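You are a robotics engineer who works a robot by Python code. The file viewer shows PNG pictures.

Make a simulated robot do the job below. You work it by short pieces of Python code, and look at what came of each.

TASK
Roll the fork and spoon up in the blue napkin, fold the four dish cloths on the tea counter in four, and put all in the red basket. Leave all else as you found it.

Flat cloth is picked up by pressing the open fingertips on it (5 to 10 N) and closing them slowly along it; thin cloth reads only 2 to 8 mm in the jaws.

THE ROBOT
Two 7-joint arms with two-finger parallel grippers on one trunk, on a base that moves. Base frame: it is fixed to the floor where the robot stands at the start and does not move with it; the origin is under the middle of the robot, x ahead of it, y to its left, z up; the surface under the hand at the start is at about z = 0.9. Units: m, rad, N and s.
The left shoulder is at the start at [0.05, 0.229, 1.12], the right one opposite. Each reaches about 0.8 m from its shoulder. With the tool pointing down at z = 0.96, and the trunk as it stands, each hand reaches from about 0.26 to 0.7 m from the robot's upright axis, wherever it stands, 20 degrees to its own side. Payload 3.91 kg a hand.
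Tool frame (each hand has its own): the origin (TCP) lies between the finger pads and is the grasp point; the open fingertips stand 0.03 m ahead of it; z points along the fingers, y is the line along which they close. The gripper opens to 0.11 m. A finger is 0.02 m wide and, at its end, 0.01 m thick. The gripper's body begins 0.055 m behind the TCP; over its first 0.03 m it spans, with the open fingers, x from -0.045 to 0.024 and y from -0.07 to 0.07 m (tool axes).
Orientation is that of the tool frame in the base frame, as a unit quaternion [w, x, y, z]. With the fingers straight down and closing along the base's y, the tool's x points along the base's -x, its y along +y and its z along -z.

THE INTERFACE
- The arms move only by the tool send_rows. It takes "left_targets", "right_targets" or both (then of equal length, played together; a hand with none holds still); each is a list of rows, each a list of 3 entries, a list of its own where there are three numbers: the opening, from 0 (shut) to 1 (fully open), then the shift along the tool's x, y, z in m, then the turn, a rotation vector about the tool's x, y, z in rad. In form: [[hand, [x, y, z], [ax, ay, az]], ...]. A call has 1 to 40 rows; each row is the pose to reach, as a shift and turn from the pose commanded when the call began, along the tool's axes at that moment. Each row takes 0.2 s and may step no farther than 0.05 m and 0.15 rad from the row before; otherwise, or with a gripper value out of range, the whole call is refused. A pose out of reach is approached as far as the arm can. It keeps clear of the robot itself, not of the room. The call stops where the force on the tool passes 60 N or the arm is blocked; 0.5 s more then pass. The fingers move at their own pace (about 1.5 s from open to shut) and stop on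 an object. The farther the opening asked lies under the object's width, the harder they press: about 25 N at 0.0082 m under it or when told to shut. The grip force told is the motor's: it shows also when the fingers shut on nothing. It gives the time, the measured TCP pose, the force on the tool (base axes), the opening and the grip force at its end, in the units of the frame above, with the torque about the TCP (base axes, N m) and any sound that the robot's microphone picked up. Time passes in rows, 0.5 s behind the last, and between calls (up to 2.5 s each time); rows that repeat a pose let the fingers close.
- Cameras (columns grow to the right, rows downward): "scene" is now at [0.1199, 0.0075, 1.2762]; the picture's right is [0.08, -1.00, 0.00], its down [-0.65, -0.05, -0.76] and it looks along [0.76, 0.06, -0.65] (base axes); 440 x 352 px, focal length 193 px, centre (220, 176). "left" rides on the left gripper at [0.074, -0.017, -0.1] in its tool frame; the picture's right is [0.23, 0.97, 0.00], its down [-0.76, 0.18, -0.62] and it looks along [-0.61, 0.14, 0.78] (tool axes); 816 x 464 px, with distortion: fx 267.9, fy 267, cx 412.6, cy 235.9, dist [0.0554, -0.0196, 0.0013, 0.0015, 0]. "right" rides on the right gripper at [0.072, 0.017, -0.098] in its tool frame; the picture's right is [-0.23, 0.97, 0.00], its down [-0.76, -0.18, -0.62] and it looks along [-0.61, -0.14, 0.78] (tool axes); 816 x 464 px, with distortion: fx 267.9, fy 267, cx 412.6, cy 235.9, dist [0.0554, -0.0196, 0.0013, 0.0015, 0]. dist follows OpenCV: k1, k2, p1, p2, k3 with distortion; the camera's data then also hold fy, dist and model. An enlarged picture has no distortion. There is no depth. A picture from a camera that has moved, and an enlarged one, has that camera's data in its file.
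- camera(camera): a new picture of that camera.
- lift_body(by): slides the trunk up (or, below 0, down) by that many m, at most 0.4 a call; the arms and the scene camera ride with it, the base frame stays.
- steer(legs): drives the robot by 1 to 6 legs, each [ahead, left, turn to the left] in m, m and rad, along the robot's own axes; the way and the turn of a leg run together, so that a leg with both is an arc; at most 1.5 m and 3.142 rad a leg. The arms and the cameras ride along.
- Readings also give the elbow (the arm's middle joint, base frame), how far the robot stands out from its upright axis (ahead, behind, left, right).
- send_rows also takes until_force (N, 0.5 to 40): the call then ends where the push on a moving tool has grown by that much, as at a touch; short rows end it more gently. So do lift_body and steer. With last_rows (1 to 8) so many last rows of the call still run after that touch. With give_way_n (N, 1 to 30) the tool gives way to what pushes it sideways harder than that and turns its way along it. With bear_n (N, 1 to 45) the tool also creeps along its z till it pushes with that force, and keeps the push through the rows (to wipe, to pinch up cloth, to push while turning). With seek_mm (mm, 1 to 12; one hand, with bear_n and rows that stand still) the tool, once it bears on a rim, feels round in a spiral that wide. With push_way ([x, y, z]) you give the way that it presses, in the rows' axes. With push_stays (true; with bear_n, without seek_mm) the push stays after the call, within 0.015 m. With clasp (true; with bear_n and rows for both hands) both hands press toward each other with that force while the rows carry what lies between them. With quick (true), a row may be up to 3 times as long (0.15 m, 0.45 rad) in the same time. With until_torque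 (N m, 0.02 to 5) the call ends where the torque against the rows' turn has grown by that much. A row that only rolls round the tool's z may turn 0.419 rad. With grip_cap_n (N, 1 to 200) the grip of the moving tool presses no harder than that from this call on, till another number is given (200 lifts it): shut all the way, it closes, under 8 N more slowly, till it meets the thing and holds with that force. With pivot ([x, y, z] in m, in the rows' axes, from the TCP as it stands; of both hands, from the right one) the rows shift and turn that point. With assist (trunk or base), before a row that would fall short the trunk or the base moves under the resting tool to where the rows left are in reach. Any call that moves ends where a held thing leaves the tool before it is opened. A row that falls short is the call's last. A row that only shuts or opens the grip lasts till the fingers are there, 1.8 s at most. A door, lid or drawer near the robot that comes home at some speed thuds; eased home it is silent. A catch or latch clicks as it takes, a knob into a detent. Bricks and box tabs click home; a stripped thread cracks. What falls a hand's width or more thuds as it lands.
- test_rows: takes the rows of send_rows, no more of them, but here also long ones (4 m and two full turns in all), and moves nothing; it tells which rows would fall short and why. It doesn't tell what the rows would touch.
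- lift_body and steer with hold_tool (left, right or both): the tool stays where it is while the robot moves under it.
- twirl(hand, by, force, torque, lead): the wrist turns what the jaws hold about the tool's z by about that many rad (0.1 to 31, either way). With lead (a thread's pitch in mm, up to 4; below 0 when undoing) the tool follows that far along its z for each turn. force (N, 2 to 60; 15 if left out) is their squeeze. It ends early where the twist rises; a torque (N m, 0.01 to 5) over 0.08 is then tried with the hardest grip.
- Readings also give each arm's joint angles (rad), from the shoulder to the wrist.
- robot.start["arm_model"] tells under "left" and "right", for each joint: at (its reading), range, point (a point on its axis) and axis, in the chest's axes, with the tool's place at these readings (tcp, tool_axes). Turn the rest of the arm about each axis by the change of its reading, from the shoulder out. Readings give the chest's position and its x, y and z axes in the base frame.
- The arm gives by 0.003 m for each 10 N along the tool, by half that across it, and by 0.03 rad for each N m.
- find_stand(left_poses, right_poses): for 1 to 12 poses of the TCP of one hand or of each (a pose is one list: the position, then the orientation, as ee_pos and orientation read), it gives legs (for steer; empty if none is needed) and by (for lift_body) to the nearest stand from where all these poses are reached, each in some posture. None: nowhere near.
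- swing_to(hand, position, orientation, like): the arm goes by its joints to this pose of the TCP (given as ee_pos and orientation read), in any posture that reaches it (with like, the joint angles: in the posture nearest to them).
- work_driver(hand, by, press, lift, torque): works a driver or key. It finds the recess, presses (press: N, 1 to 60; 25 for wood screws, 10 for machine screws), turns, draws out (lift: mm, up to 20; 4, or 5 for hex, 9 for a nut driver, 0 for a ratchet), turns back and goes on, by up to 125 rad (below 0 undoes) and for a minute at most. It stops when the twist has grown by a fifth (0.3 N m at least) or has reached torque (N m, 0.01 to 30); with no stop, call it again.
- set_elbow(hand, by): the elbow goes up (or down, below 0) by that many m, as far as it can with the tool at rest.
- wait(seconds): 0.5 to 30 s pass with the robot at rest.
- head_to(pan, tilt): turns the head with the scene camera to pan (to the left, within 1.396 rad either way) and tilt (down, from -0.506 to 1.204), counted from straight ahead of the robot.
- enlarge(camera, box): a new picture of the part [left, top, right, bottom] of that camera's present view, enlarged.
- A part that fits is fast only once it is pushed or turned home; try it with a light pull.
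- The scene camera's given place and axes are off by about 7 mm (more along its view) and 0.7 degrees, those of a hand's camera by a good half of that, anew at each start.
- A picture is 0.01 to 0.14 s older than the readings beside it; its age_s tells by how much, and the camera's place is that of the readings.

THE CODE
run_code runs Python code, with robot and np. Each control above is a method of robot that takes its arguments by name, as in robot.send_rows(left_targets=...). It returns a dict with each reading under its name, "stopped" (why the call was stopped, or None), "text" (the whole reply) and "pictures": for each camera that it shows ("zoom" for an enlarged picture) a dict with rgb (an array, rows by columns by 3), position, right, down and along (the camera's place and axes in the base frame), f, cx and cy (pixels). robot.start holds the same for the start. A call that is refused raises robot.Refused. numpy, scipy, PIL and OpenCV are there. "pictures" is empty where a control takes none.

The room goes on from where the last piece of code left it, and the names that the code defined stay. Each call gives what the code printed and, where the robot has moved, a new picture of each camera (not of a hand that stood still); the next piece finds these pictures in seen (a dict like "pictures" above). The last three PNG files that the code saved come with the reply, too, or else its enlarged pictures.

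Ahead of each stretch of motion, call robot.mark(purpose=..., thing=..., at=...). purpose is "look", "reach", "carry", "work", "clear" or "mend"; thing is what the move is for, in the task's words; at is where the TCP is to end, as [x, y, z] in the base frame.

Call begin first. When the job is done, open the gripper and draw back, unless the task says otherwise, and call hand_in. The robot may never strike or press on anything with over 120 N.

Request:
begin()

```text
The code runs in /workdir/runs/start0.
time: 0.0
left_ee_pos: [0.3543, 0.3019, 1.0639]
left_orientation: [-0.001, 0.003, 1.0, -0.001]
left_ft_force: [0.0, 0.0, 0.0]
left_ft_torque: [0.0, 0.0, 0.0]
left_grip_width: 0.11
left_grip_force: 0.1
left_joint angles: [-0.333, 2.107, 0.572, 2.089, -1.04, 1.475, -2.416]
left_elbow: [0.121, 0.4899, 1.272]
right_ee_pos: [0.4723, -0.0345, 1.0903]
right_orientation: [-0.004, -0.001, 1.0, 0.002]
right_ft_force: [0.0, 0.0, 0.0]
right_ft_torque: [0.0, 0.0, 0.0]
right_grip_width: 0.11
right_grip_force: 0.0
right_joint angles: [1.958, 0.279, -1.607, 1.395, -1.204, 1.705, -2.011]
right_elbow: [0.331, -0.2952, 1.2331]
trunk travel left (down, up): [-0.34, 0.163]
robot x, y, heading: [-0.0009, 0.0035, -0.0]
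stands out: [0.52, 0.3, 0.56, 0.36]
chest position: [0.0002, 0.0, 1.1198]
chest axes: [[1.0, 0.0, 0.0], [0.0, 1.0, 0.0], [0.0, 0.0, 1.0]]
head pan, tilt: [0.082, 0.707]
at 0 s; pictures: scene, right, left
```

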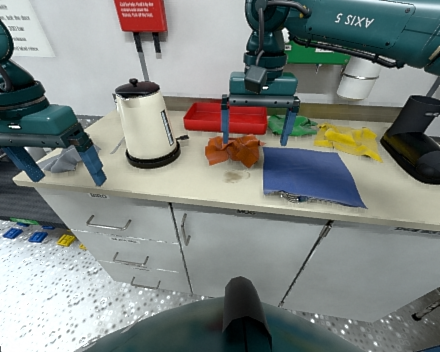

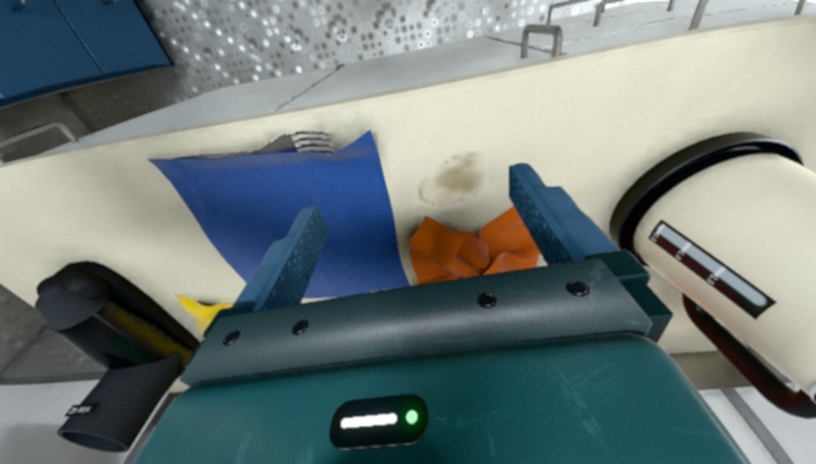

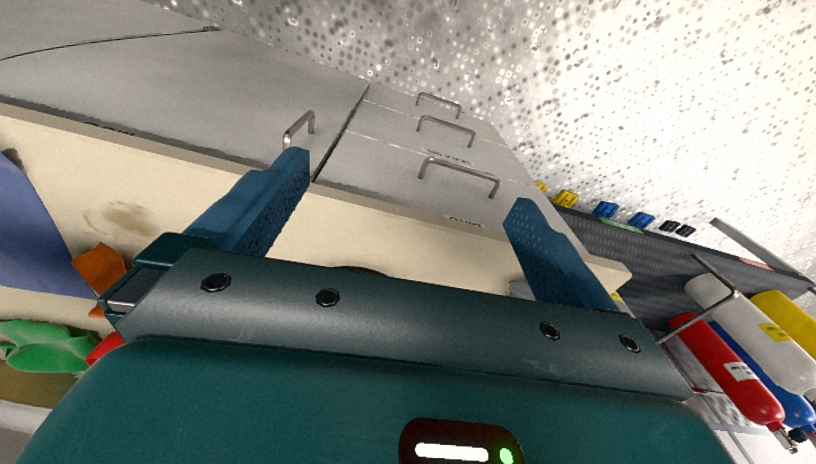

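```python
import cv2, os
from PIL import Image
print(robot.start.keys())
for k,v in robot.start.items():
    if k not in('pictures','text'): print(k,v)
for c,p in robot.start['pictures'].items():
    print(c,{k:v for k,v in p.items() if k!='rgb'})
def save(p,name):
    Image.fromarray(p['rgb']).save(name)
z1=robot.enlarge(camera='scene',box=[240,100,400,228])['pictures']['zoom']
z2=robot.enlarge(camera='scene',box=[160,80,320,208])['pictures']['zoom']
z3=robot.enlarge(camera='scene',box=[0,80,160,208])['pictures']['zoom']
print(z1['rgb'].shape,{k:v for k,v in z1.items() if k!='rgb'})
```

```text
dict_keys(['stopped', 'text', 'time', 'left_ee_pos', 'left_orientation', 'left_ft_force', 'left_ft_torque', 'left_grip_width', 'left_grip_force', 'left_joint angles', 'left_elbow', 'right_ee_pos', 'right_orientation', 'right_ft_force', 'right_ft_torque', 'right_grip_width', 'right_grip_force', 'right_joint angles', 'right_elbow', 'trunk travel left (down, up)', 'robot x, y, heading', 'stands out', 'chest position', 'chest axes', 'head pan, tilt', 'pictures', 'arm_model'])
stopped None
time 0.0
left_ee_pos [0.3543, 0.3019, 1.0639]
left_orientation [-0.001, 0.003, 1.0, -0.001]
left_ft_force [0.0, 0.0, 0.0]
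left_ft_torque [0.0, 0.0, 0.0]
left_grip_width 0.11
left_grip_force 0.1
left_joint angles [-0.333, 2.107, 0.572, 2.089, -1.04, 1.475, -2.416]
left_elbow [0.121, 0.4899, 1.272]
right_ee_pos [0.4723, -0.0345, 1.0903]
right_orientation [-0.004, -0.001, 1.0, 0.002]
right_ft_force [0.0, 0.0, 0.0]
right_ft_torque [0.0, 0.0, 0.0]
right_grip_width 0.11
right_grip_force 0.0
right_joint angles [1.958, 0.279, -1.607, 1.395, -1.204, 1.705, -2.011]
right_elbow [0.331, -0.2952, 1.2331]
trunk travel left (down, up) [-0.34, 0.163]
robot x, y, heading [-0.0009, 0.0035, -0.0]
stands out [0.52, 0.3, 0.56, 0.36]
chest position [0.0002, 0.0, 1.1198]
chest axes [[1.0, 0.0, 0.0], [0.0, 1.0, 0.0], [0.0, 0.0, 1.0]]
head pan, tilt [0.082, 0.707]
arm_model {'left': {'at': [-0.33283, 2.10591, 0.57282, 2.08968, -1.04039, 1.4755, -2.41554], 'range': [[-1.15192, 2.96706], [-0.40143, 2.56563], [-2.56563, 2.56563], [0.03491, 2.51327], [-2.86234, 2.86234], [-2.00713, 2.00713], [-3.00197, 3.00197]], 'point': [[0.05, 0.1646, 0.0], [0.05, 0.229, 0.0], [0.0655, 0.309, 0.0448], [0.1206, 0.4901, 0.1527], [0.2039, 0.4383, 0.1536], [0.3547, 0.3024, 0.1343], [0.3546, 0.3022, 0.0793]], 'axis': [[0.0, -1.0, 0.0], [0.9451, 0.0, -0.3268], [-0.1666, -0.8602, -0.482], [0.2759, 0.4286, -0.8603], [-0.7394, 0.6666, 0.0949], [0.6694, 0.7429, -0.0032], [0.0021, 0.0025, 1.0]], 'slides': [False, False, False, False, False, False, False], 'tcp': [0.3543, 0.3019, -0.0557], 'tool_axes': [[-1.0, 0.0073, 0.002], [0.0073, 1.0, -0.0025], [-0.0021, -0.0025, -1.0]]}, 'right': {'at': [1.95808, 0.27995, -1.6071, 1.39539, -1.20498, 1.70536, -2.00992], 'range': [[-1.15192, 2.96706], [-0.40143, 2.56563], [-2.56563, 2.56563], [0.03491, 2.51327], [-2.86234, 2.86234], [-2.00713, 2.00713], [-3.00197, 3.00197]], 'point': [[0.05, -0.1646, 0.0],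 [0.05, -0.229, 0.0], [0.1328, -0.2547, 0.0338], [0.3312, -0.2955, 0.1139], [0.3882, -0.2181, 0.1336], [0.474, -0.035, 0.1607], [0.4735, -0.0349, 0.1057]], 'axis': [[0.0, -1.0, 0.0], [0.3777, 0.0, -0.9259], [0.8899, -0.2764, 0.363], [-0.3682, 0.0349, 0.9291], [0.4206, 0.8974, 0.1329], [-0.906, 0.4231, 0.01], [-0.0096, 0.0032, -0.9999]], 'slides': [False, False, False, False, False, False, False], 'tcp': [0.4722, -0.0344, -0.0293], 'tool_axes': [[-1.0, -0.0022, 0.0096], [-0.0022, 1.0, 0.0032], [-0.0096, 0.0032, -0.9999]]}}
scene {'position': array([0.1199, 0.0075, 1.2762]), 'right': array([ 0.0825, -0.9966,  0.    ]), 'down': array([-0.6466, -0.0535, -0.761 ]), 'along': array([ 0.7584,  0.0628, -0.6488]), 'f': 192.6, 'cx': 220.0, 'cy': 176.0, 'age_s': 0.045}
right {'position': array([ 0.4015, -0.0188,  1.1893]), 'right': array([2.257e-01, 9.742e-01, 4.000e-04]), 'down': array([ 0.7682, -0.1781,  0.6149]), 'along': array([ 0.5991, -0.1385, -0.7886]), 'f': 267.9, 'cx': 412.6, 'cy': 235.9, 'fy': 267.0, 'dist': array([ 0.0554, -0.0196,  0.0013,  0.0015,  0.    ]), 'model': 'radial', 'age_s': 0.037}
left {'position': array([0.2804, 0.2849, 1.1644]), 'right': array([-0.2196,  0.9756, -0.0022]), 'down': array([0.7647, 0.1736, 0.6206]), 'along': array([ 0.6058,  0.1346, -0.7842]), 'f': 267.9, 'cx': 412.6, 'cy': 235.9, 'fy': 267.0, 'dist': array([ 0.0554, -0.0196,  0.0013,  0.0015,  0.    ]), 'model': 'radial', 'age_s': 0.045}
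(352, 440, 3) {'position': array([0.1199, 0.0075, 1.2762]), 'right': array([ 0.0825, -0.9966,  0.    ]), 'down': array([-0.6466, -0.0535, -0.761 ]), 'along': array([ 0.7584,  0.0628, -0.6488]), 'f': 529.7, 'cx': -55.0, 'cy': 209.0, 'age_s': 0.045}
at 0 s; pictures: 002_zoom.png, 003_zoom.png, 004_zoom.png
```

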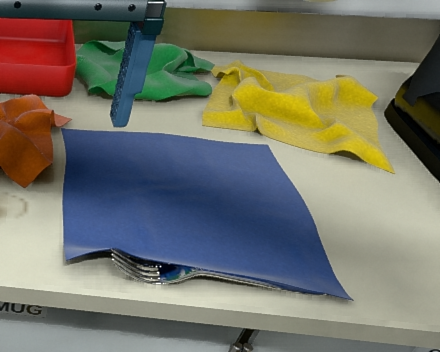

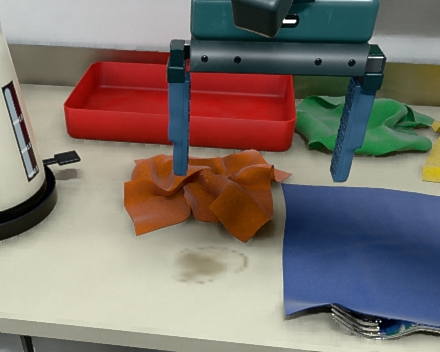

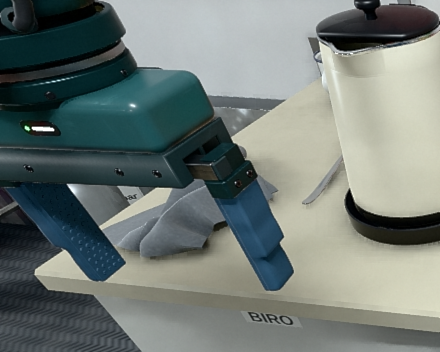

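```python
from scipy.spatial.transform import Rotation as Rot
def ray(p,u,v):
    if 'dist' in p and p.get('dist') is not None:
        K=np.array([[p['f'],0,p['cx']],[0,p.get('fy',p['f']),p['cy']],[0,0,1]])
        x,y=cv2.undistortPoints(np.array([[[u,v]]],float),K,np.array(p['dist'],float))[0,0]
    else:
        x=(u-p['cx'])/p['f']; y=(v-p['cy'])/p.get('fy',p['f'])
    d=np.array(p['along'])+x*np.array(p['right'])+y*np.array(p['down'])
    return d/np.linalg.norm(d)
def onz(p,u,v,z=0.9):
    d=ray(p,u,v); o=np.array(p['position']); return o+d*(z-o[2])/d[2]
def proj(p,P):
    P=np.atleast_2d(np.array(P,float))-np.array(p['position'])
    X=P@np.array(p['right']);Y=P@np.array(p['down']);Z=P@np.array(p['along'])
    x=X/Z;y=Y/Z
    if p.get('dist') is not None:
        k1,k2,p1,p2,k3=p['dist']; r2=x*x+y*y
        rad=1+k1*r2+k2*r2**2+k3*r2**3
        x,y=x*rad+2*p1*x*y+p2*(r2+2*x*x), y*rad+p1*(r2+2*y*y)+2*p2*x*y
        bad=(r2>4.2)
    else: bad=np.zeros(len(x),bool)
    u=x*p['f']+p['cx']; v=y*p.get('fy',p['f'])+p['cy']
    u[(Z<=0)|bad]=-1e4
    return np.stack([u,v],1)
def tri(obs):
    A=np.zeros((3,3));b=np.zeros(3)
    for p,u,v in obs:
        d=ray(p,u,v);M=np.eye(3)-np.outer(d,d);A+=M;b+=M@np.array(p['position'])
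    X=np.linalg.solve(A,b)
    return X,[np.linalg.norm((np.eye(3)-np.outer(ray(p,u,v),ray(p,u,v)))@(X-np.array(p['position']))) for p,u,v in obs]
def topview(ps,xr,yr,z=0.9,res=0.001,name=None,grid=0.05):
    if isinstance(ps,dict): ps=[ps]
    xs=np.arange(xr[1],xr[0],-res); ys=np.arange(yr[1],yr[0],-res)
    Y,X=np.meshgrid(ys,xs)
    P=np.stack([X.ravel(),Y.ravel(),np.full(X.size,z)],1)
    out=np.zeros(X.shape+(3,),np.uint8)
    for p in ps:
        uv=proj(p,P).reshape(X.shape+(2,)).astype(np.float32)
        im=cv2.remap(np.ascontiguousarray(p['rgb']),uv[...,0],uv[...,1],cv2.INTER_CUBIC)
        h,w=p['rgb'].shape[:2]
        m=(uv[...,0]>=0)&(uv[...,0]<w-1)&(uv[...,1]>=0)&(uv[...,1]<h-1)
        out[m]=im[m]
    if grid:
        ov=out.copy()
        for x in np.arange(np.ceil(xr[0]/grid)*grid,xr[1],grid):
            r=int(round((xr[1]-x)/res)); cv2.line(ov,(0,r),(out.shape[1],r),(0,0,0),1)
        for y in np.arange(np.ceil(yr[0]/grid)*grid,yr[1],grid):
            c=int(round((yr[1]-y)/res)); cv2.line(ov,(c,0),(c,out.shape[0]),(0,0,0),1)
        out=cv2.addWeighted(ov,0.3,out,0.7,0)
        for x in np.arange(np.ceil(xr[0]/grid)*grid,xr[1],grid):
            r=int(round((xr[1]-x)/res)); cv2.putText(out,'%.2f'%x,(0,r-2),0,0.4,(255,0,255),1,cv2.LINE_AA)
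        for y in np.arange(np.ceil(yr[0]/grid)*grid,yr[1],grid):
            c=int(round((yr[1]-y)/res)); cv2.putText(out,'%.2f'%y,(c-16,10),0,0.4,(255,0,255),1,cv2.LINE_AA)
    if name: Image.fromarray(out).save(name)
    return out
def zoom(cam,box): return robot.enlarge(camera=cam,box=[float(b) for b in box])['pictures']['zoom']
def big(p,name,s=2):
    Image.fromarray(cv2.resize(p['rgb'],None,fx=s,fy=s,interpolation=cv2.INTER_CUBIC)).save(name)
a=zoom('scene',[262,165,342,229]); big(a,'a.png')
b=zoom('right',[180,90,400,215]); big(b,'b.png',1.3)
print(b['rgb'].shape)
tiles=[]
for u in range(0,440,88):
    for v in (70,140):
        tiles.append(zoom('scene',[u-1 if u else 0,v,min(u+89,440),v+72]))
tiles+= [zoom('scene',[u,205,u+88,275]) for u in (176,264,352)]
t=topview([robot.start['pictures']['scene']]+tiles,(0.3,0.95),(-0.6,0.75),res=0.001,name='c.png')
```

```text
(459, 816, 3)
at 0 s; pictures: a.png, b.png, c.png
```

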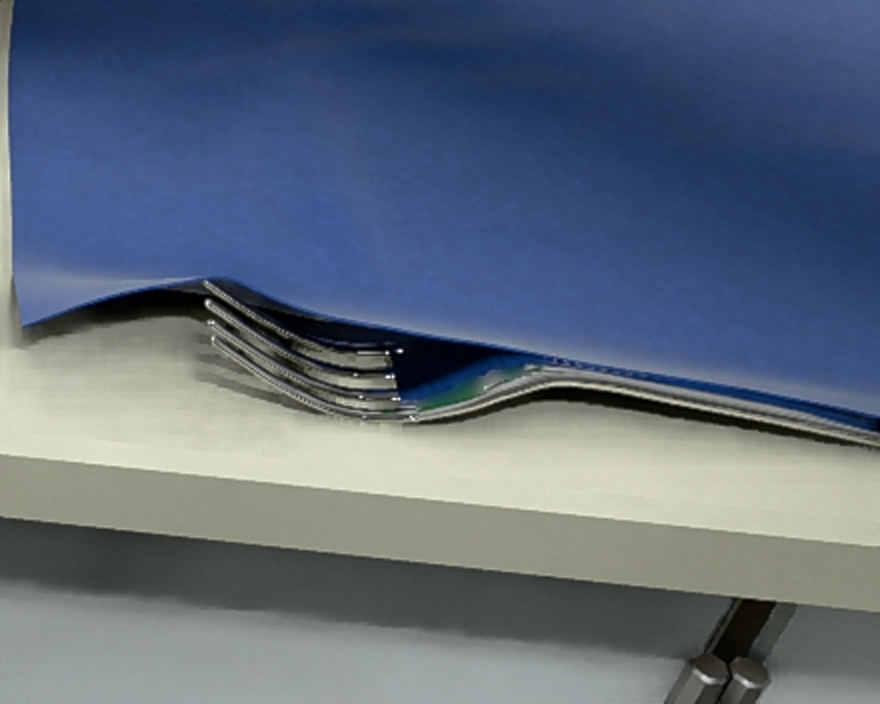

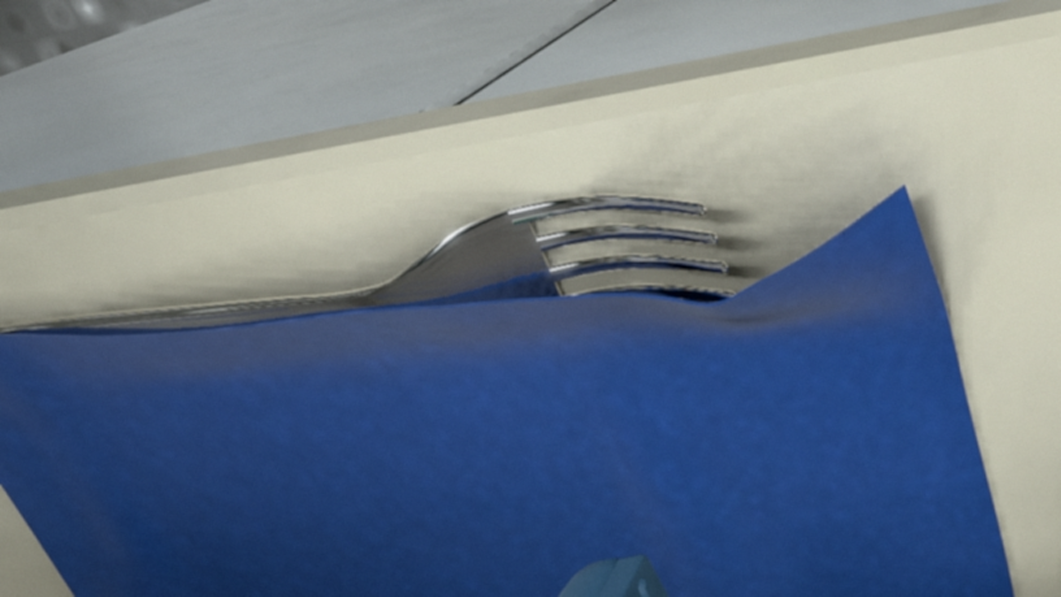

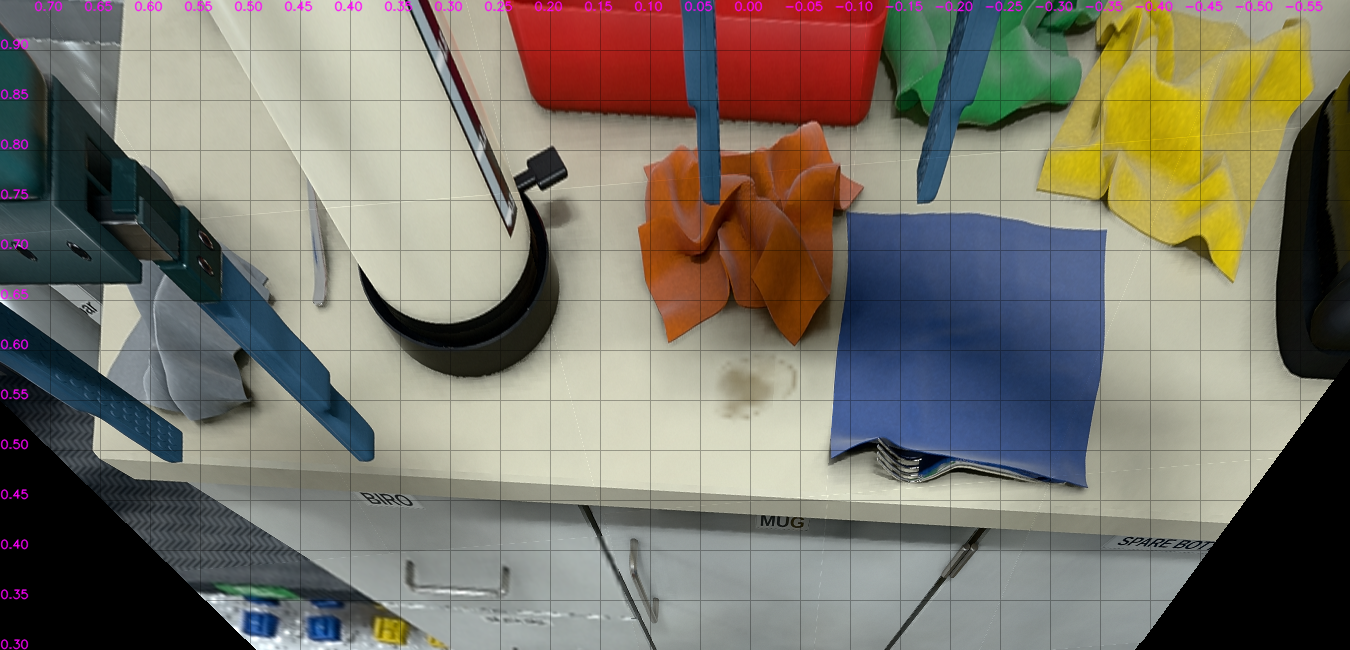

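```python
a=zoom('scene',[70,95,160,167]); big(a,'a.png')
b=zoom('scene',[340,80,440,200]); big(b,'b.png',2)
t=topview([robot.start['pictures']['scene']]+tiles,(0.4,1.25),(-0.8,0.75),res=0.0012,name='c.png')
S0=robot.start['pictures']
print(tri([(S0['scene'],263.5,195),(S0['right'],371,130)]))
print(tri([(S0['scene'],368,208.7),(S0['right'],149,160)]))
print(tri([(S0['scene'],263,146.5),(S0['right'],410,290)]))
```

```text
(array([ 0.46949425, -0.07512134,  0.92148408]), [np.float64(0.0004966840810735638), np.float64(0.0004966840810736207)])
(array([ 0.4526284 , -0.32299839,  0.90889264]), [np.float64(0.0042573405184325305), np.float64(0.004257340518432463)])
(array([ 0.70743091, -0.09388278,  0.91910756]), [np.float64(0.00025687201208062914), np.float64(0.00025687201208061825)])
at 0 s; pictures: a.png, b.png, c.png
```

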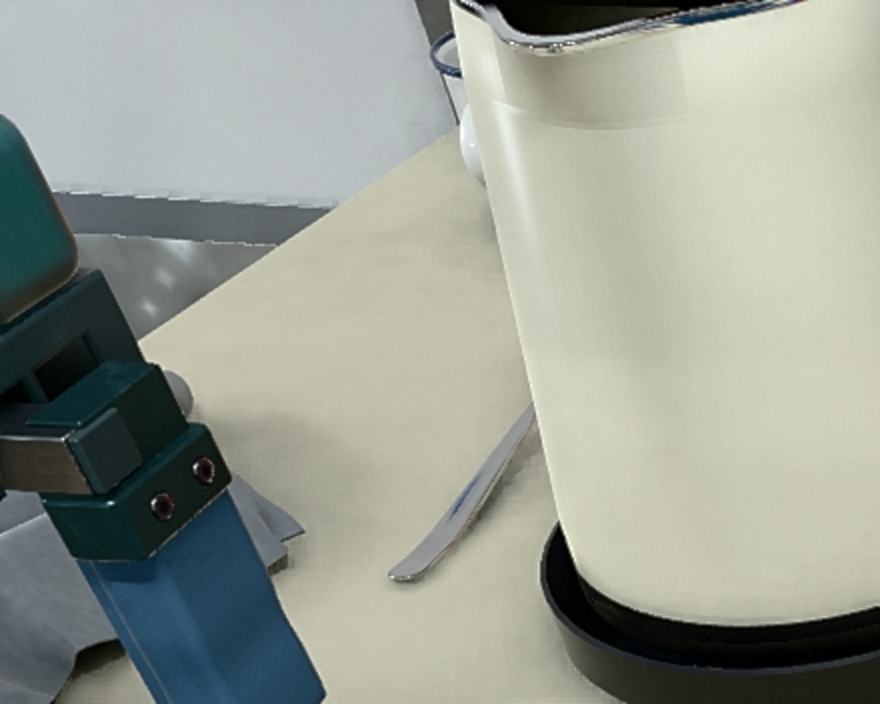

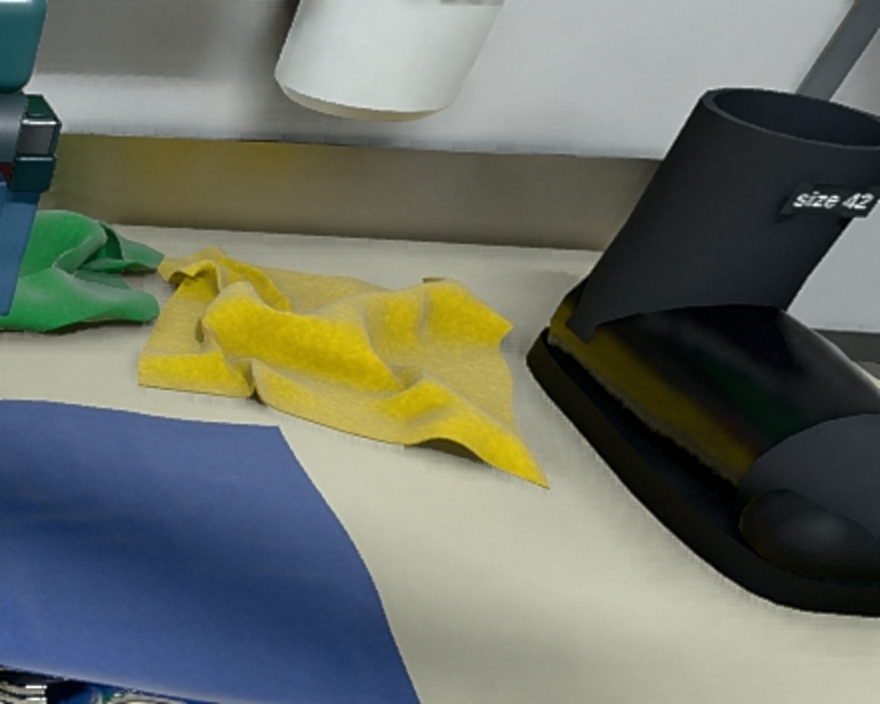

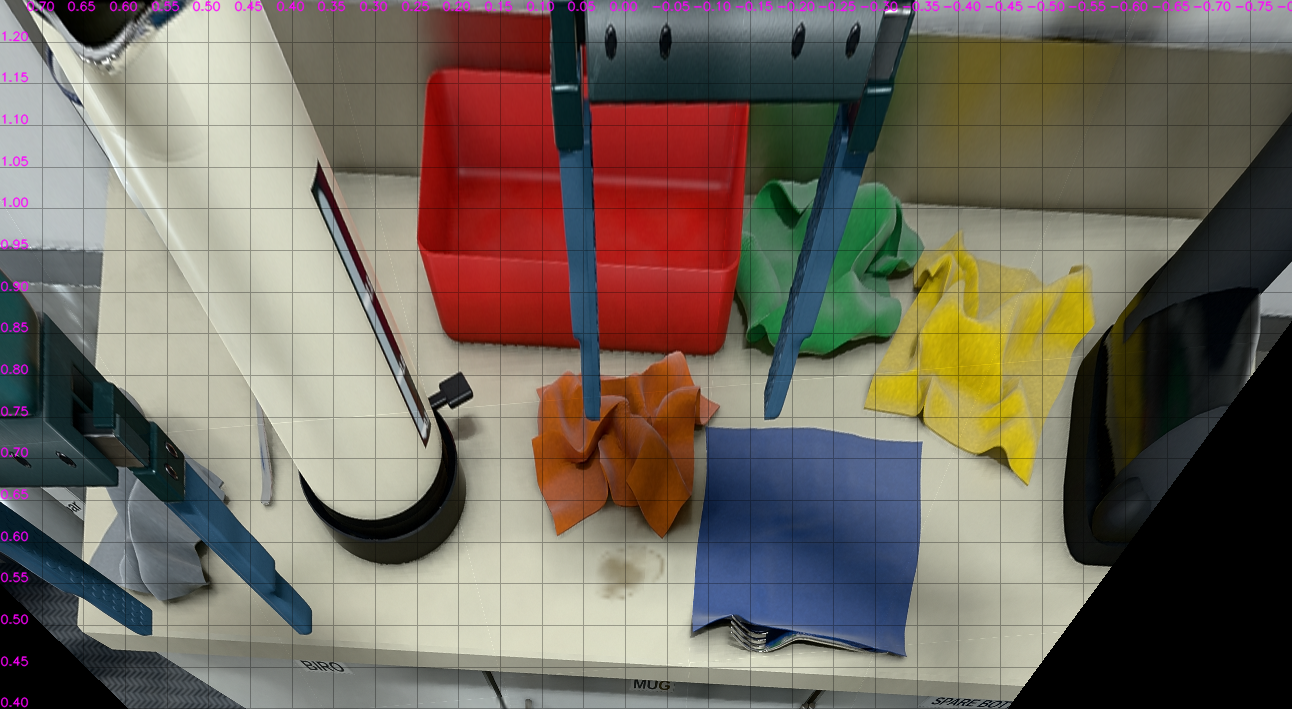

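```python
sc=S0['scene']
for uv in [(133,81),(116,96),(160,93)]:
    for z in (1.10,1.13,1.16): print(uv,z,onz(sc,*uv,z).round(3))
for uv in [(125,155),(150,169),(181,150)]: print(onz(sc,*uv,0.915).round(3))

ST={'r':robot.start}
def q2R(q): return Rot.from_quat([q[1],q[2],q[3],q[0]])
def R2q(R):
    q=R.as_quat(); return [float(q[3]),float(q[0]),float(q[1]),float(q[2])]
def upd(r):
    ST['r']=r; return r
def pose(h):
    r=ST['r']; return np.array(r[h+'_ee_pos']),q2R(r[h+'_orientation'])
GR={'left':1.0,'right':1.0}
R0=q2R([0,0,1,0])
def ori(yaw=0,pitch=0,roll=0,lean=None):
    """deg. yaw about base z; pitch>0: fingers point to hand's forward (body leans back); roll>0: fingers point to hand's left.
    lean=(azimuth the fingers point to, angle) in base frame"""
    R=Rot.from_euler('z',yaw,degrees=True)*Rot.from_euler('y',-pitch,degrees=True)*Rot.from_euler('x',roll,degrees=True)*R0
    if lean is not None:
        az=np.radians(lean[0]); ax=np.array([np.sin(az),-np.cos(az),0])
        R=Rot.from_rotvec(ax*np.radians(lean[1]))*R
    return R
def tip2tcp(tip,R): return np.array(tip,float)-R.apply([0,0,0.03])
def tip(h):
    p,R=pose(h); return p+R.apply([0,0,0.03])
def torows(h,seq):
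    p0,Rr=pose(h); rows=[]
    for p,R,g in seq:
        rows.append([float(np.clip(g,0,1)),[float(x) for x in Rr.inv().apply(np.array(p)-p0)],[float(x) for x in (Rr.inv()*R).as_rotvec()]])
    return rows
from scipy.interpolate import PchipInterpolator
from scipy.spatial.transform import Slerp
def plan(ways,v=0.04,w=0.12,ease=True,n=None):
    """ways: {hand:[(tcp,R,grip),...]} same number of waypoints; returns synchronised sequences"""
    hs=list(ways); K=len(ways[hs[0]]); P={};Rs={};G={}
    for h in hs:
        p0,Rr=pose(h); P[h]=[p0];Rs[h]=[Rr];G[h]=[GR[h]]
        for p,R,g in ways[h]:
            P[h].append(P[h][-1] if p is None else np.array(p,float)); Rs[h].append(Rs[h][-1] if R is None else R); G[h].append(G[h][-1] if g is None else g)
    vv=np.broadcast_to(v,(K,))
    d=[max(max(np.linalg.norm(P[h][i+1]-P[h][i])/vv[i],(Rs[h][i].inv()*Rs[h][i+1]).magnitude()/w,0.3) for h in hs) for i in range(K)]
    T=np.r_[0,np.cumsum(d)]
    N=n or int(np.ceil(T[-1]))+(1 if ease else 0)
    while True:
        wt=np.ones(N)
        if ease and N>=3: wt[0]=0.6; wt[-1]=0.45
        s=np.cumsum(wt)/wt.sum()*T[-1]; s[-1]=T[-1]
        out={};ok=True
        for h in hs:
            pp=PchipInterpolator(T,np.array(P[h]))(s) if K>1 else np.array([P[h][0]+(P[h][1]-P[h][0])*t/T[-1] for t in s])
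            rr=Slerp(T,Rot.concatenate(Rs[h]))(np.clip(s,0,T[-1])); gg=np.interp(s,T,G[h])
            out[h]=[(pp[i],rr[i],gg[i]) for i in range(N)]
            st=np.linalg.norm(np.diff(np.vstack([P[h][0],pp]),axis=0),axis=1).max()
            al=Rot.concatenate([Rs[h][0],rr]); an=(al[:-1].inv()*al[1:]).magnitude().max()
            if st>0.049 or an>0.145: ok=False
        if ok: return out
        N+=1
def brief(r,hs=('left','right')):
    s='t=%.1f stopped=%s'%(r['time'],r['stopped'])
    for h in hs:
        s+='\n %s tcp %s tip %s F %s w %.4f gf %.1f elbow %s q %s'%(h,np.round(r[h+'_ee_pos'],4),np.round(tip(h),4),r[h+'_ft_force'],r[h+'_grip_width'],r[h+'_grip_force'],r[h+'_elbow'],np.round(r[h+'_joint angles'],2))
    print(s)
    extra=[l for l in r['text'].split('\n') if not any(l.startswith(k) for k in ('time','left_','right_','trunk','robot x','stands','chest','head pan'))]
    if extra: print('  |',' '.join(extra)[:600])
def run(seqs,quiet=False,**kw):
    hs=list(seqs); N=len(seqs[hs[0]]); r=None
    nch=int(np.ceil(N/40)); sz=int(np.ceil(N/nch))
    for i in range(0,N,sz):
        a={h+'_targets':torows(h,seqs[h][i:i+sz]) for h in hs}
        r=upd(robot.send_rows(**a,**kw))
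        for h in hs: GR[h]=seqs[h][min(i+sz,N)-1][2]
        if r['stopped']: break
    if not quiet: brief(r,hs)
    return r
def go(left=None,right=None,v=0.04,w=0.12,ease=True,n=None,**kw):
    ways={h:x for h,x in (('left',left),('right',right)) if x is not None}
    return run(plan(ways,v,w,ease,n),**kw)
def test(left=None,right=None):
    a={}
    for h,x in (('left',left),('right',right)):
        if x is not None: a[h+'_targets']=torows(h,[(p,R,1.0 if g is None else g) for p,R,g in x])
    t=robot.test_rows(**a); print(t['text']); return t
def mark(p,t,at): robot.mark(purpose=p,thing=t,at=[float(x) for x in at])
print(ori(0,30).apply([0,0,1]),ori(0,0,30).apply([0,0,1]),ori(0,lean=(90,30)).apply([0,0,1]),ori(0,lean=(0,30)).apply([0,0,1]))
test(left=[([0.6,0.42,0.95],ori(0),1),([0.72,0.42,0.95],ori(0,20),1)])
```

```text
(133, 81) 1.1 [0.79  0.355 1.1  ]
(133, 81) 1.13 [0.676 0.296 1.13 ]
(133, 81) 1.16 [0.562 0.237 1.16 ]
(116, 96) 1.1 [0.64  0.338 1.1  ]
(116, 96) 1.13 [0.552 0.281 1.13 ]
(116, 96) 1.16 [0.463 0.225 1.16 ]
(160, 93) 1.1 [0.675 0.225 1.1  ]
(160, 93) 1.13 [0.581 0.188 1.13 ]
(160, 93) 1.16 [0.486 0.151 1.16 ]
[0.623 0.365 0.915]
[0.557 0.256 0.915]
[0.668 0.187 0.915]
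[ 0.5        0.        -0.8660254] [ 0.         0.5       -0.8660254] [ 3.06161700e-17  5.00000000e-01 -8.66025404e-01] [ 0.5        0.        -0.8660254]
left hand would fall short: row 1, 2 (row 1: joint 1, 7 at its end (1 is at the shoulder); short by 0.035 m and 0.0 rad; no clear posture reaches the last pose from here; it does with the base 0.1 m ahead and 0.0 to the left; it does with the tool turned by [0.349, -0.367, 0.122] rad about the base axes; with assist the robot looks for a place from which the rows are in reach)
at 0 s; pictures: scene
```

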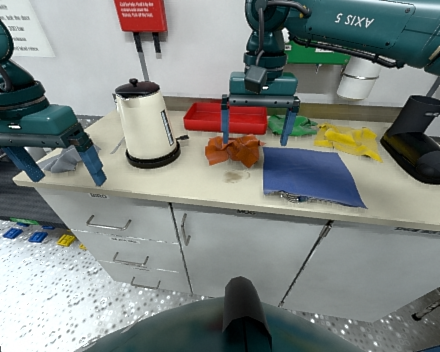

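```python
from scipy.optimize import least_squares
AM=robot.start['arm_model']
def rod(a,t):
    K=np.array([[0,-a[2],a[1]],[a[2],0,-a[0]],[-a[1],a[0],0]]); return np.eye(3)+np.sin(t)*K+(1-np.cos(t))*K@K
MD={h:dict(at=np.array(AM[h]['at']),rg=np.array(AM[h]['range']),pt=np.array(AM[h]['point']),ax=np.array([np.array(a)/np.linalg.norm(a) for a in AM[h]['axis']]),tcp=np.array(AM[h]['tcp']),T=Rot.from_matrix(np.array(AM[h]['tool_axes']).T).as_matrix()) for h in AM}
def chest():
    r=ST['r']; return np.array(r['chest position']),np.array(r['chest axes']).T
def mkchest(x,y,z,hd=0): return np.array([x,y,z]),Rot.from_euler('z',hd).as_matrix()
def fk(h,q,ch=None):
    m=MD[h]; R=np.eye(3); t=np.zeros(3); pts=[];axs=[]
    for i in range(7):
        pts.append(R@m['pt'][i]+t); axs.append(R@m['ax'][i])
        Ri=rod(m['ax'][i],q[i]-m['at'][i]); t=R@(m['pt'][i]-Ri@m['pt'][i])+t; R=R@Ri
    c,C=ch if ch is not None else chest()
    return C@(R@m['tcp']+t)+c, C@R@m['T'], np.array(pts)@C.T+c, np.array(axs)@C.T
def ik(h,p,R,q0,ch=None,reg=0.003):
    m=MD[h]; Rm=R.as_matrix(); q0=np.clip(q0,m['rg'][:,0]+0.021,m['rg'][:,1]-0.021)
    def f(q):
        a,B,_,_=fk(h,q,ch); return np.r_[(a-p)*3,Rot.from_matrix(B@Rm.T).as_rotvec(),reg*(q-q0)]
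    def J(q):
        a,B,pts,axs=fk(h,q,ch); return np.vstack([3*np.cross(axs,a-pts).T,axs.T,reg*np.eye(7)])
    s=least_squares(f,q0,J,bounds=(m['rg'][:,0]+0.02,m['rg'][:,1]-0.02),max_nfev=60)
    e=f(s.x); return s.x,np.linalg.norm(e[:3])/3,np.linalg.norm(e[3:6])
def qnow(h): return np.array(ST['r'][h+'_joint angles'])
def margin(h,q): return np.minimum(q-MD[h]['rg'][:,0],MD[h]['rg'][:,1]-q)
def postures(h,p,R,ch=None,n=25,show=True):
    rs=np.random.RandomState(0); out=[]
    for i in range(n):
        q0=MD[h]['rg'][:,0]+rs.rand(7)*(MD[h]['rg'][:,1]-MD[h]['rg'][:,0]) if i else qnow(h)
        q,ep,er=ik(h,np.array(p),R,q0,ch)
        if ep<0.002 and er<0.01: out.append((margin(h,q).min(),q,fk(h,q,ch)[2][3]))
    out.sort(key=lambda x:-x[0])
    if show:
        for m,q,e in out[:8]: print('  m%.2f'%m,q.round(2),'elbow',e.round(2))
    return out
for h in ('left','right'): print(fk(h,qnow(h))[0], pose(h)[0])
ch=mkchest(0.08,-0.17,1.27)
for h,p in (('left',[0.55,-0.05,0.945]),('right',[0.55,-0.29,0.945])):
    for yaw in (0,90,-90,180):
        print(h,yaw); postures(h,p,ori(yaw),ch,n=14)
```

```text
[0.35464052 0.30195626 1.0640224 ] [0.3543 0.3019 1.0639]
[ 0.47217821 -0.03391175  1.0904666 ] [ 0.4723 -0.0345  1.0903]
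left 0
  m0.68 [ 1.37  0.53 -1.72  1.6   1.39 -1.32  1.1 ] elbow [0.4  0.2  1.21]
  m0.59 [ 1.55  0.49 -1.97  1.6  -1.6   1.16 -2.02] elbow [0.41 0.19 1.26]
  m0.49 [ 1.15  0.53 -1.42  1.6  -1.93  1.51 -2.1 ] elbow [0.38 0.2  1.16]
  m0.43 [ 1.66  0.44 -2.13  1.6  -1.49  1.04 -2.03] elbow [0.42 0.17 1.28]
  m0.05 [ 0.64  0.25 -0.65  1.6   0.6  -1.96  0.7 ] elbow [0.33 0.12 1.04]
  m0.04 [ 0.63  0.23 -0.63  1.6  -2.57  1.97 -2.46] elbow [0.32 0.12 1.03]
left 90
  m0.62 [ 1.53  0.5  -1.95  1.6  -1.62  1.17 -0.45] elbow [0.41 0.19 1.25]
  m0.50 [ 1.61  0.46 -2.07  1.6  -1.54  1.09 -0.45] elbow [0.42 0.18 1.27]
  m0.46 [ 1.64  0.45 -2.1   1.6  -1.52  1.07 -0.45] elbow [0.42 0.18 1.28]
  m0.43 [ 1.07  0.52 -1.31  1.6  -2.    1.58 -0.55] elbow [0.38 0.2  1.14]
  m0.05 [ 0.65  0.25 -0.66  1.6   0.6  -1.96  2.27] elbow [0.33 0.12 1.04]
  m0.02 [ 0.61  0.21 -0.59  1.6  -2.62  1.99 -0.92] elbow [0.32 0.11 1.03]
  m0.02 [ 0.61  0.21 -0.59  1.6   0.53 -1.99  2.22] elbow [0.32 0.11 1.03]
left -90
  m0.32 [ 1.67  0.43 -2.15  1.6  -1.48  1.03  2.69] elbow [0.42 0.17 1.29]
  m0.25 [ 0.87  0.44 -1.02  1.6   0.94 -1.75 -0.65] elbow [0.36 0.18 1.09]
  m0.23 [ 0.84  0.43 -0.98  1.6  -2.23  1.78  2.47] elbow [0.35 0.17 1.09]
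  m0.19 [ 0.8   0.4  -0.91  1.6   0.86 -1.81 -0.7 ] elbow [0.35 0.16 1.08]
left 180
  m0.44 [ 1.65  0.44 -2.12  1.6  -1.5   1.05  1.12] elbow [0.42 0.18 1.28]
  m0.40 [ 1.04  0.51 -1.27  1.6   1.12 -1.6  -2.13] elbow [0.37 0.19 1.13]
  m0.40 [ 1.04  0.51 -1.26  1.6   1.11 -1.61 -2.14] elbow [0.37 0.19 1.13]
  m0.35 [ 0.98  0.49 -1.18  1.6  -2.09  1.66  0.98] elbow [0.37 0.19 1.12]
  m0.02 [ 0.61  0.21 -0.59  1.6  -2.62  1.99  0.65] elbow [0.32 0.11 1.03]
right 0
  m0.68 [ 1.37  0.53 -1.73  1.6   1.39 -1.32  1.1 ] elbow [ 0.4  -0.54  1.21]
  m0.66 [ 1.5   0.5  -1.91  1.6  -1.64  1.2  -2.03] elbow [ 0.41 -0.53  1.24]
  m0.60 [ 1.55  0.49 -1.97  1.6  -1.61  1.16 -2.02] elbow [ 0.41 -0.53  1.26]
  m0.49 [ 1.15  0.53 -1.42  1.6  -1.93  1.51 -2.1 ] elbow [ 0.38 -0.54  1.16]
  m0.43 [ 1.66  0.44 -2.13  1.6  -1.49  1.04 -2.03] elbow [ 0.42 -0.51  1.28]
  m0.05 [ 0.64  0.25 -0.65  1.6   0.6  -1.96  0.7 ] elbow [ 0.32 -0.46  1.04]
  m0.04 [ 0.63  0.23 -0.63  1.6  -2.57  1.97 -2.46] elbow [ 0.32 -0.46  1.03]
right 90
  m0.32 [ 1.67  0.43 -2.15  1.6  -1.48  1.03  2.69] elbow [ 0.42 -0.51  1.29]
  m0.25 [ 0.87  0.44 -1.02  1.6   0.94 -1.75 -0.66] elbow [ 0.36 -0.52  1.09]
  m0.23 [ 0.84  0.43 -0.98  1.6  -2.23  1.78  2.47] elbow [ 0.35 -0.51  1.09]
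  m0.19 [ 0.8   0.4  -0.91  1.6   0.86 -1.81 -0.7 ] elbow [ 0.35 -0.5   1.08]
right -90
  m0.71 [ 1.47  0.51 -1.86  1.6  -1.67  1.24 -0.46] elbow [ 0.41 -0.53  1.24]
  m0.62 [ 1.53  0.49 -1.95  1.6  -1.62  1.18 -0.45] elbow [ 0.41 -0.53  1.25]
  m0.49 [ 1.62  0.46 -2.07  1.6  -1.54  1.09 -0.45] elbow [ 0.42 -0.52  1.27]
  m0.46 [ 1.64  0.45 -2.1   1.6  -1.52  1.07 -0.45] elbow [ 0.42 -0.52  1.28]
  m0.43 [ 1.07  0.52 -1.31  1.6  -2.    1.58 -0.55] elbow [ 0.38 -0.54  1.14]
  m0.05 [ 0.65  0.25 -0.66  1.6   0.6  -1.96  2.27] elbow [ 0.33 -0.46  1.04]
  m0.02 [ 0.61  0.21 -0.59  1.6  -2.61  1.99 -0.92] elbow [ 0.32 -0.45  1.03]
  m0.02 [ 0.61  0.21 -0.59  1.6   0.53 -1.99  2.22] elbow [ 0.32 -0.45  1.03]
right 180
  m0.44 [ 1.65  0.44 -2.12  1.6  -1.5   1.05  1.12] elbow [ 0.42 -0.52  1.28]
  m0.40 [ 1.04  0.51 -1.27  1.6   1.12 -1.6  -2.13] elbow [ 0.37 -0.53  1.13]
  m0.40 [ 1.04  0.51 -1.26  1.6   1.11 -1.61 -2.14] elbow [ 0.37 -0.53  1.13]
  m0.35 [ 0.98  0.49 -1.18  1.6  -2.09  1.66  0.98] elbow [ 0.37 -0.53  1.12]
  m0.02 [ 0.61  0.21 -0.59  1.6  -2.61  1.99  0.65] elbow [ 0.32 -0.45  1.03]
at 0 s; pictures: none, as the robot has not moved
```

```python
mark('look','spoon',pose('left')[0]+[0,0,0.15])
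r=upd(robot.lift_body(by=0.15)); brief(r)
r=upd(robot.head_to(pan=0.8,tilt=0.85)); print(r['text'])
p=robot.camera(camera='scene')['pictures']['scene']; big(p,'a.png',2)
```

```text
t=2.4 stopped=None
 left tcp [0.3544 0.302  1.2132] tip [0.3543 0.3019 1.1832] F [-0.3, -0.1, 0.3] w 0.1100 gf 0.0 elbow [0.1198, 0.49, 1.422] q [-0.33  2.11  0.57  2.09 -1.04  1.48 -2.42]
 right tcp [ 0.4723 -0.0345  1.2395] tip [ 0.472  -0.0344  1.2095] F [0.3, -0.2, -0.3] w 0.1100 gf 0.0 elbow [0.3308, -0.295, 1.3831] q [ 1.96  0.28 -1.61  1.4  -1.2   1.7  -2.01]
time: 3.9
left_ee_pos: [0.3543, 0.302, 1.2135]
left_orientation: [-0.001, 0.003, 1.0, -0.001]
left_ft_force: [-0.2, 0.1, 0.0]
left_ft_torque: [-0.01, -0.03, 0.0]
left_grip_width: 0.11
left_grip_force: 0.0
left_joint angles: [-0.332, 2.107, 0.572, 2.089, -1.038, 1.477, -2.417]
left_elbow: [0.1198, 0.49, 1.422]
right_ee_pos: [0.4723, -0.0343, 1.2402]
right_orientation: [-0.005, -0.001, 1.0, 0.002]
right_ft_force: [-0.1, -0.2, -0.1]
right_ft_torque: [0.02, -0.01, 0.0]
right_grip_width: 0.11
right_grip_force: 0.1
right_joint angles: [1.96, 0.279, -1.609, 1.395, -1.203, 1.705, -2.011]
right_elbow: [0.3308, -0.295, 1.3831]
trunk travel left (down, up): [-0.49, 0.013]
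robot x, y, heading: [-0.0009, 0.0035, -0.0]
stands out: [0.52, 0.3, 0.56, 0.36]
chest position: [0.0, 0.0002, 1.2688]
chest axes: [[1.0, 0.0, 0.0], [0.0, 1.0, 0.0], [0.0, 0.0, 1.0]]
head pan, tilt: [0.799, 0.85]
at 4 s; pictures: scene, right, left, a.png
```

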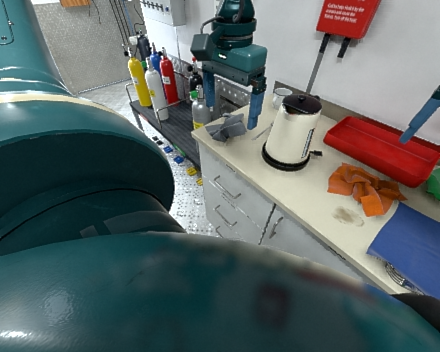

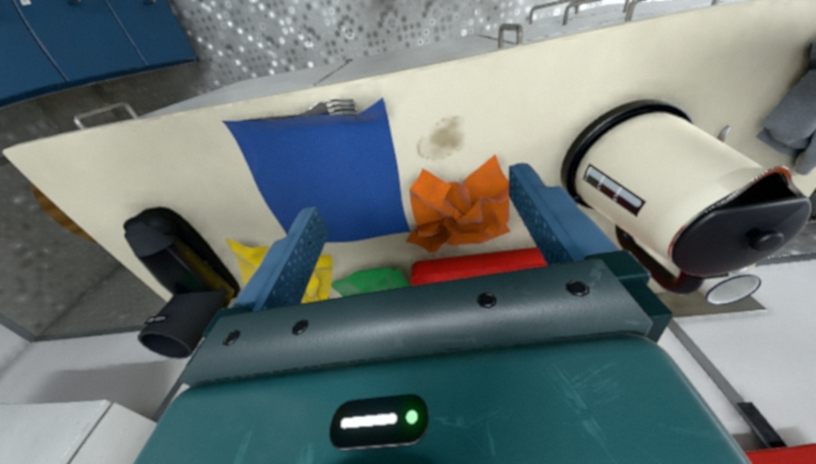

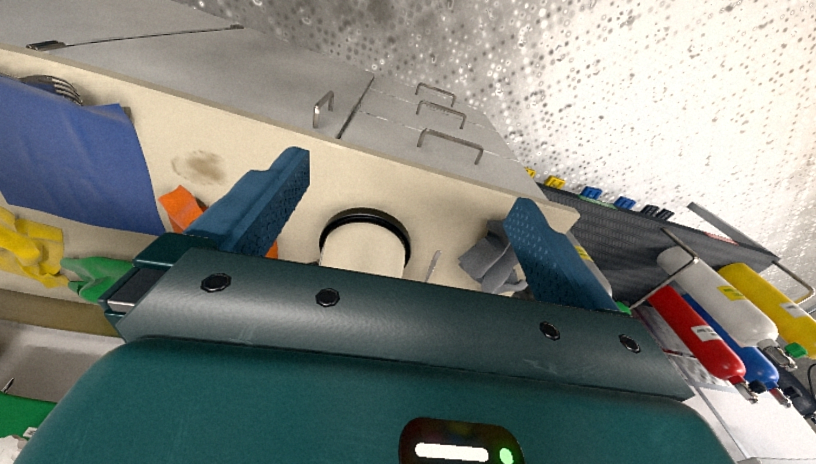

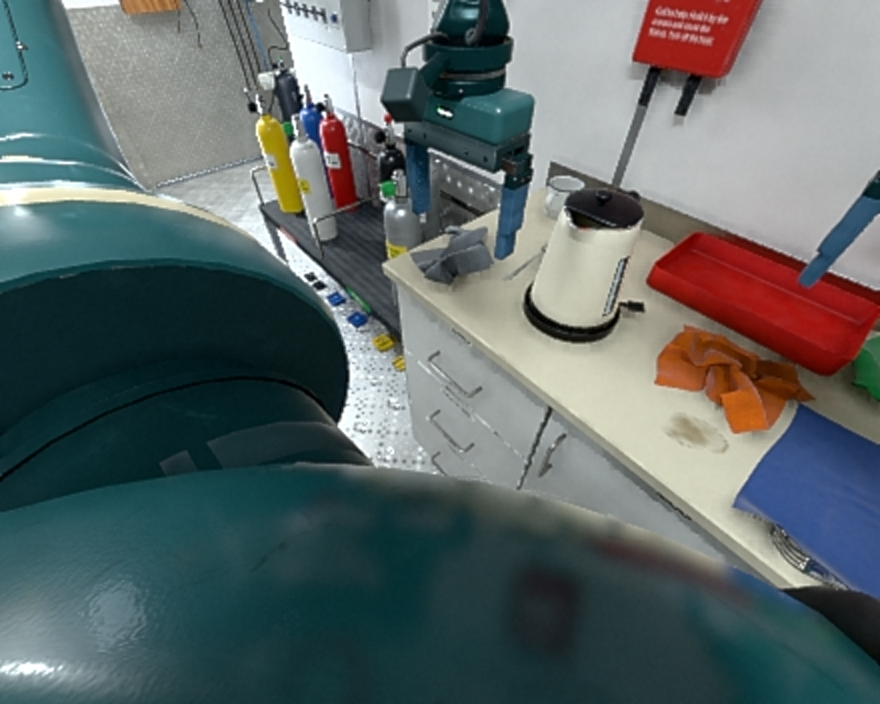

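```python
S1=dict(seen)
mark('reach','spoon',pose('left')[0]+[0.07,0.30,0])
r=upd(robot.steer(legs=[[0.07,0.30,0]])); brief(r); print(r['robot x, y, heading'],r['stands out'])
r=upd(robot.head_to(pan=0.0,tilt=0.8))
a=zoom('scene',[110,90,270,218]); big(a,'a.png',2)
```

```text
t=7.0 stopped=None
 left tcp [0.4244 0.6019 1.2135] tip [0.4243 0.6018 1.1835] F [-0.2, 0.2, 0.0] w 0.1100 gf 0.1 elbow [0.1901, 0.7891, 1.4218] q [-0.33  2.11  0.57  2.09 -1.04  1.48 -2.42]
 right tcp [0.5424 0.2657 1.2401] tip [0.5421 0.2658 1.2101] F [0.0, 0.1, 0.0] w 0.1100 gf 0.1 elbow [0.401, 0.004, 1.3839] q [ 1.96  0.28 -1.61  1.39 -1.2   1.7  -2.01]
[0.0643, 0.2972, 0.003] [0.52, 0.3, 0.56, 0.36]
at 8 s; pictures: scene, right, left, a.png
```

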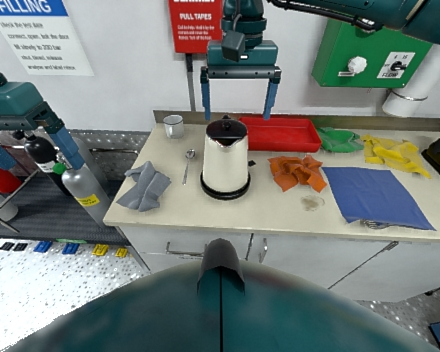

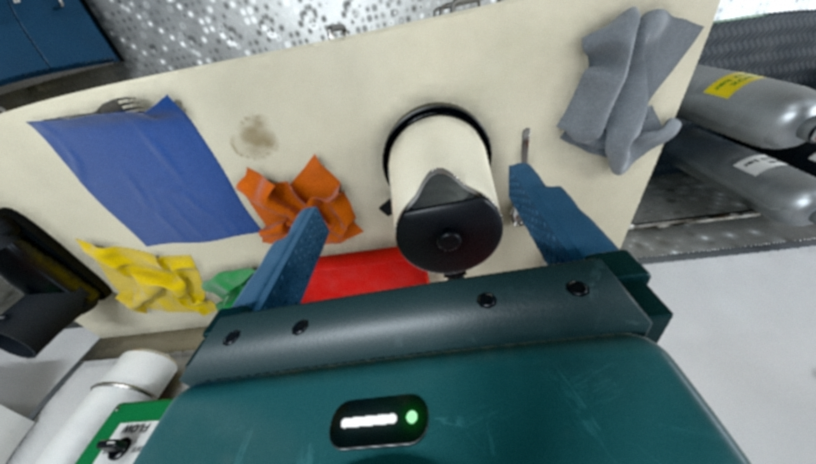

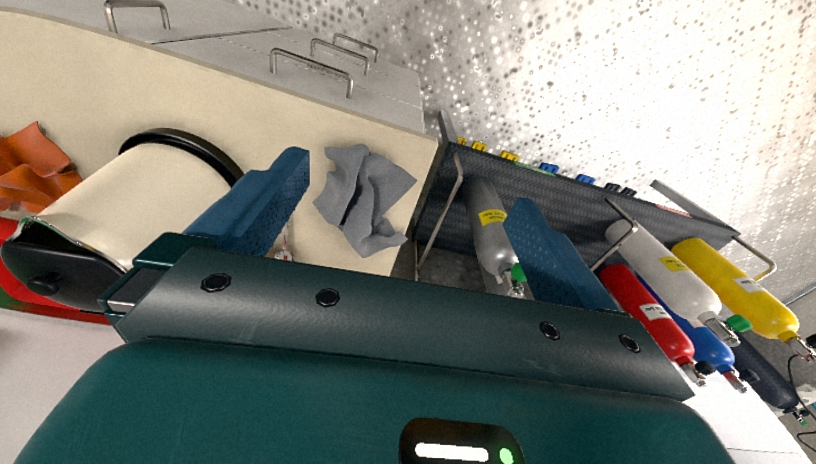

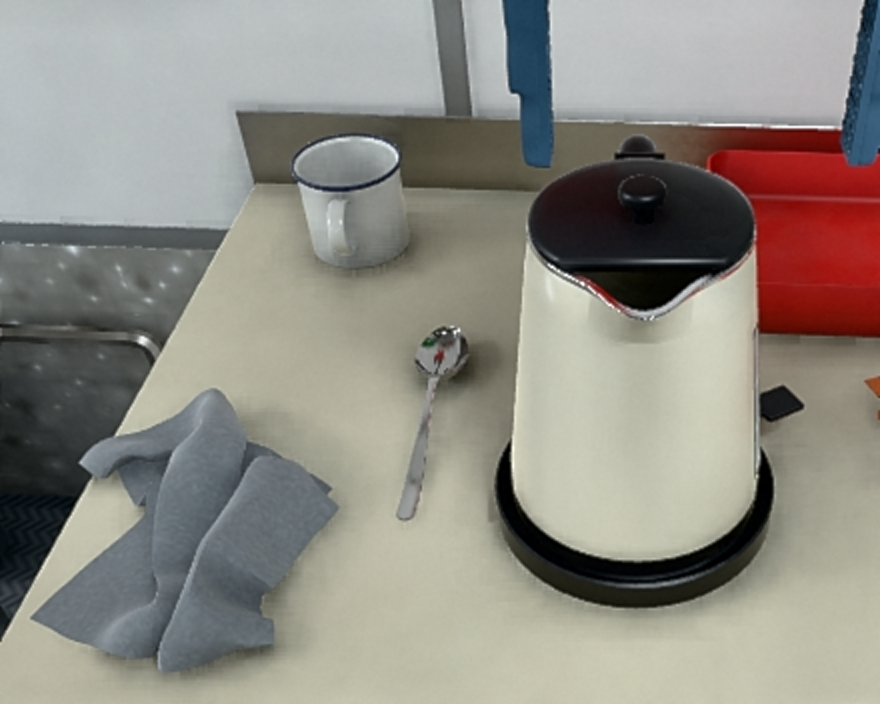

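```python
S2=dict(seen); S2z=a
print(ST['r']['chest position'],ST['r']['chest axes'])
zs=zoom('scene',[150,135,230,199])
zr=zoom('right',[440,90,680,226])
zl=zoom('left',[200,110,460,258])
def drawtips(p,name,s=2):
    im=cv2.resize(p['rgb'],None,fx=s,fy=s,interpolation=cv2.INTER_CUBIC)
    for h in ('left','right'):
        P,R=pose(h); w=ST['r'][h+'_grip_width']/2
        for sg in (1,-1):
            c=[P+R.apply([a_,sg*(w+b_),0.03]) for a_,b_ in ((0.01,0),(0.01,0.01),(-0.01,0.01),(-0.01,0))]
            uv=(proj(p,c)+0.5)*s-0.5
            if np.abs(uv).max()<5000: cv2.polylines(im,[np.round(uv).astype(np.int32)],True,(255,0,255),1)
    Image.fromarray(im).save(name)
zt=zoom('scene',[195,70,285,142]); drawtips(zt,'a.png')
A=topview([S2['scene'],S2z,zs],(0.43,0.95),(0.15,0.70),z=0.915,res=0.001)
B=topview([S2['right'],zr],(0.43,0.95),(0.15,0.70),z=0.915,res=0.001)
C=topview([S2['left'],zl],(0.43,0.95),(0.15,0.70),z=0.915,res=0.001)
Image.fromarray(np.hstack([A,B,C])).save('b.png')
drawtips(S2['left'],'c.png',1.5)
```

```text
[0.0698, 0.2992, 1.2686] [[1.0, 0.0, 0.0], [0.0, 1.0, 0.0], [0.0, 0.0, 1.0]]
at 8 s; pictures: a.png, b.png, c.png
```

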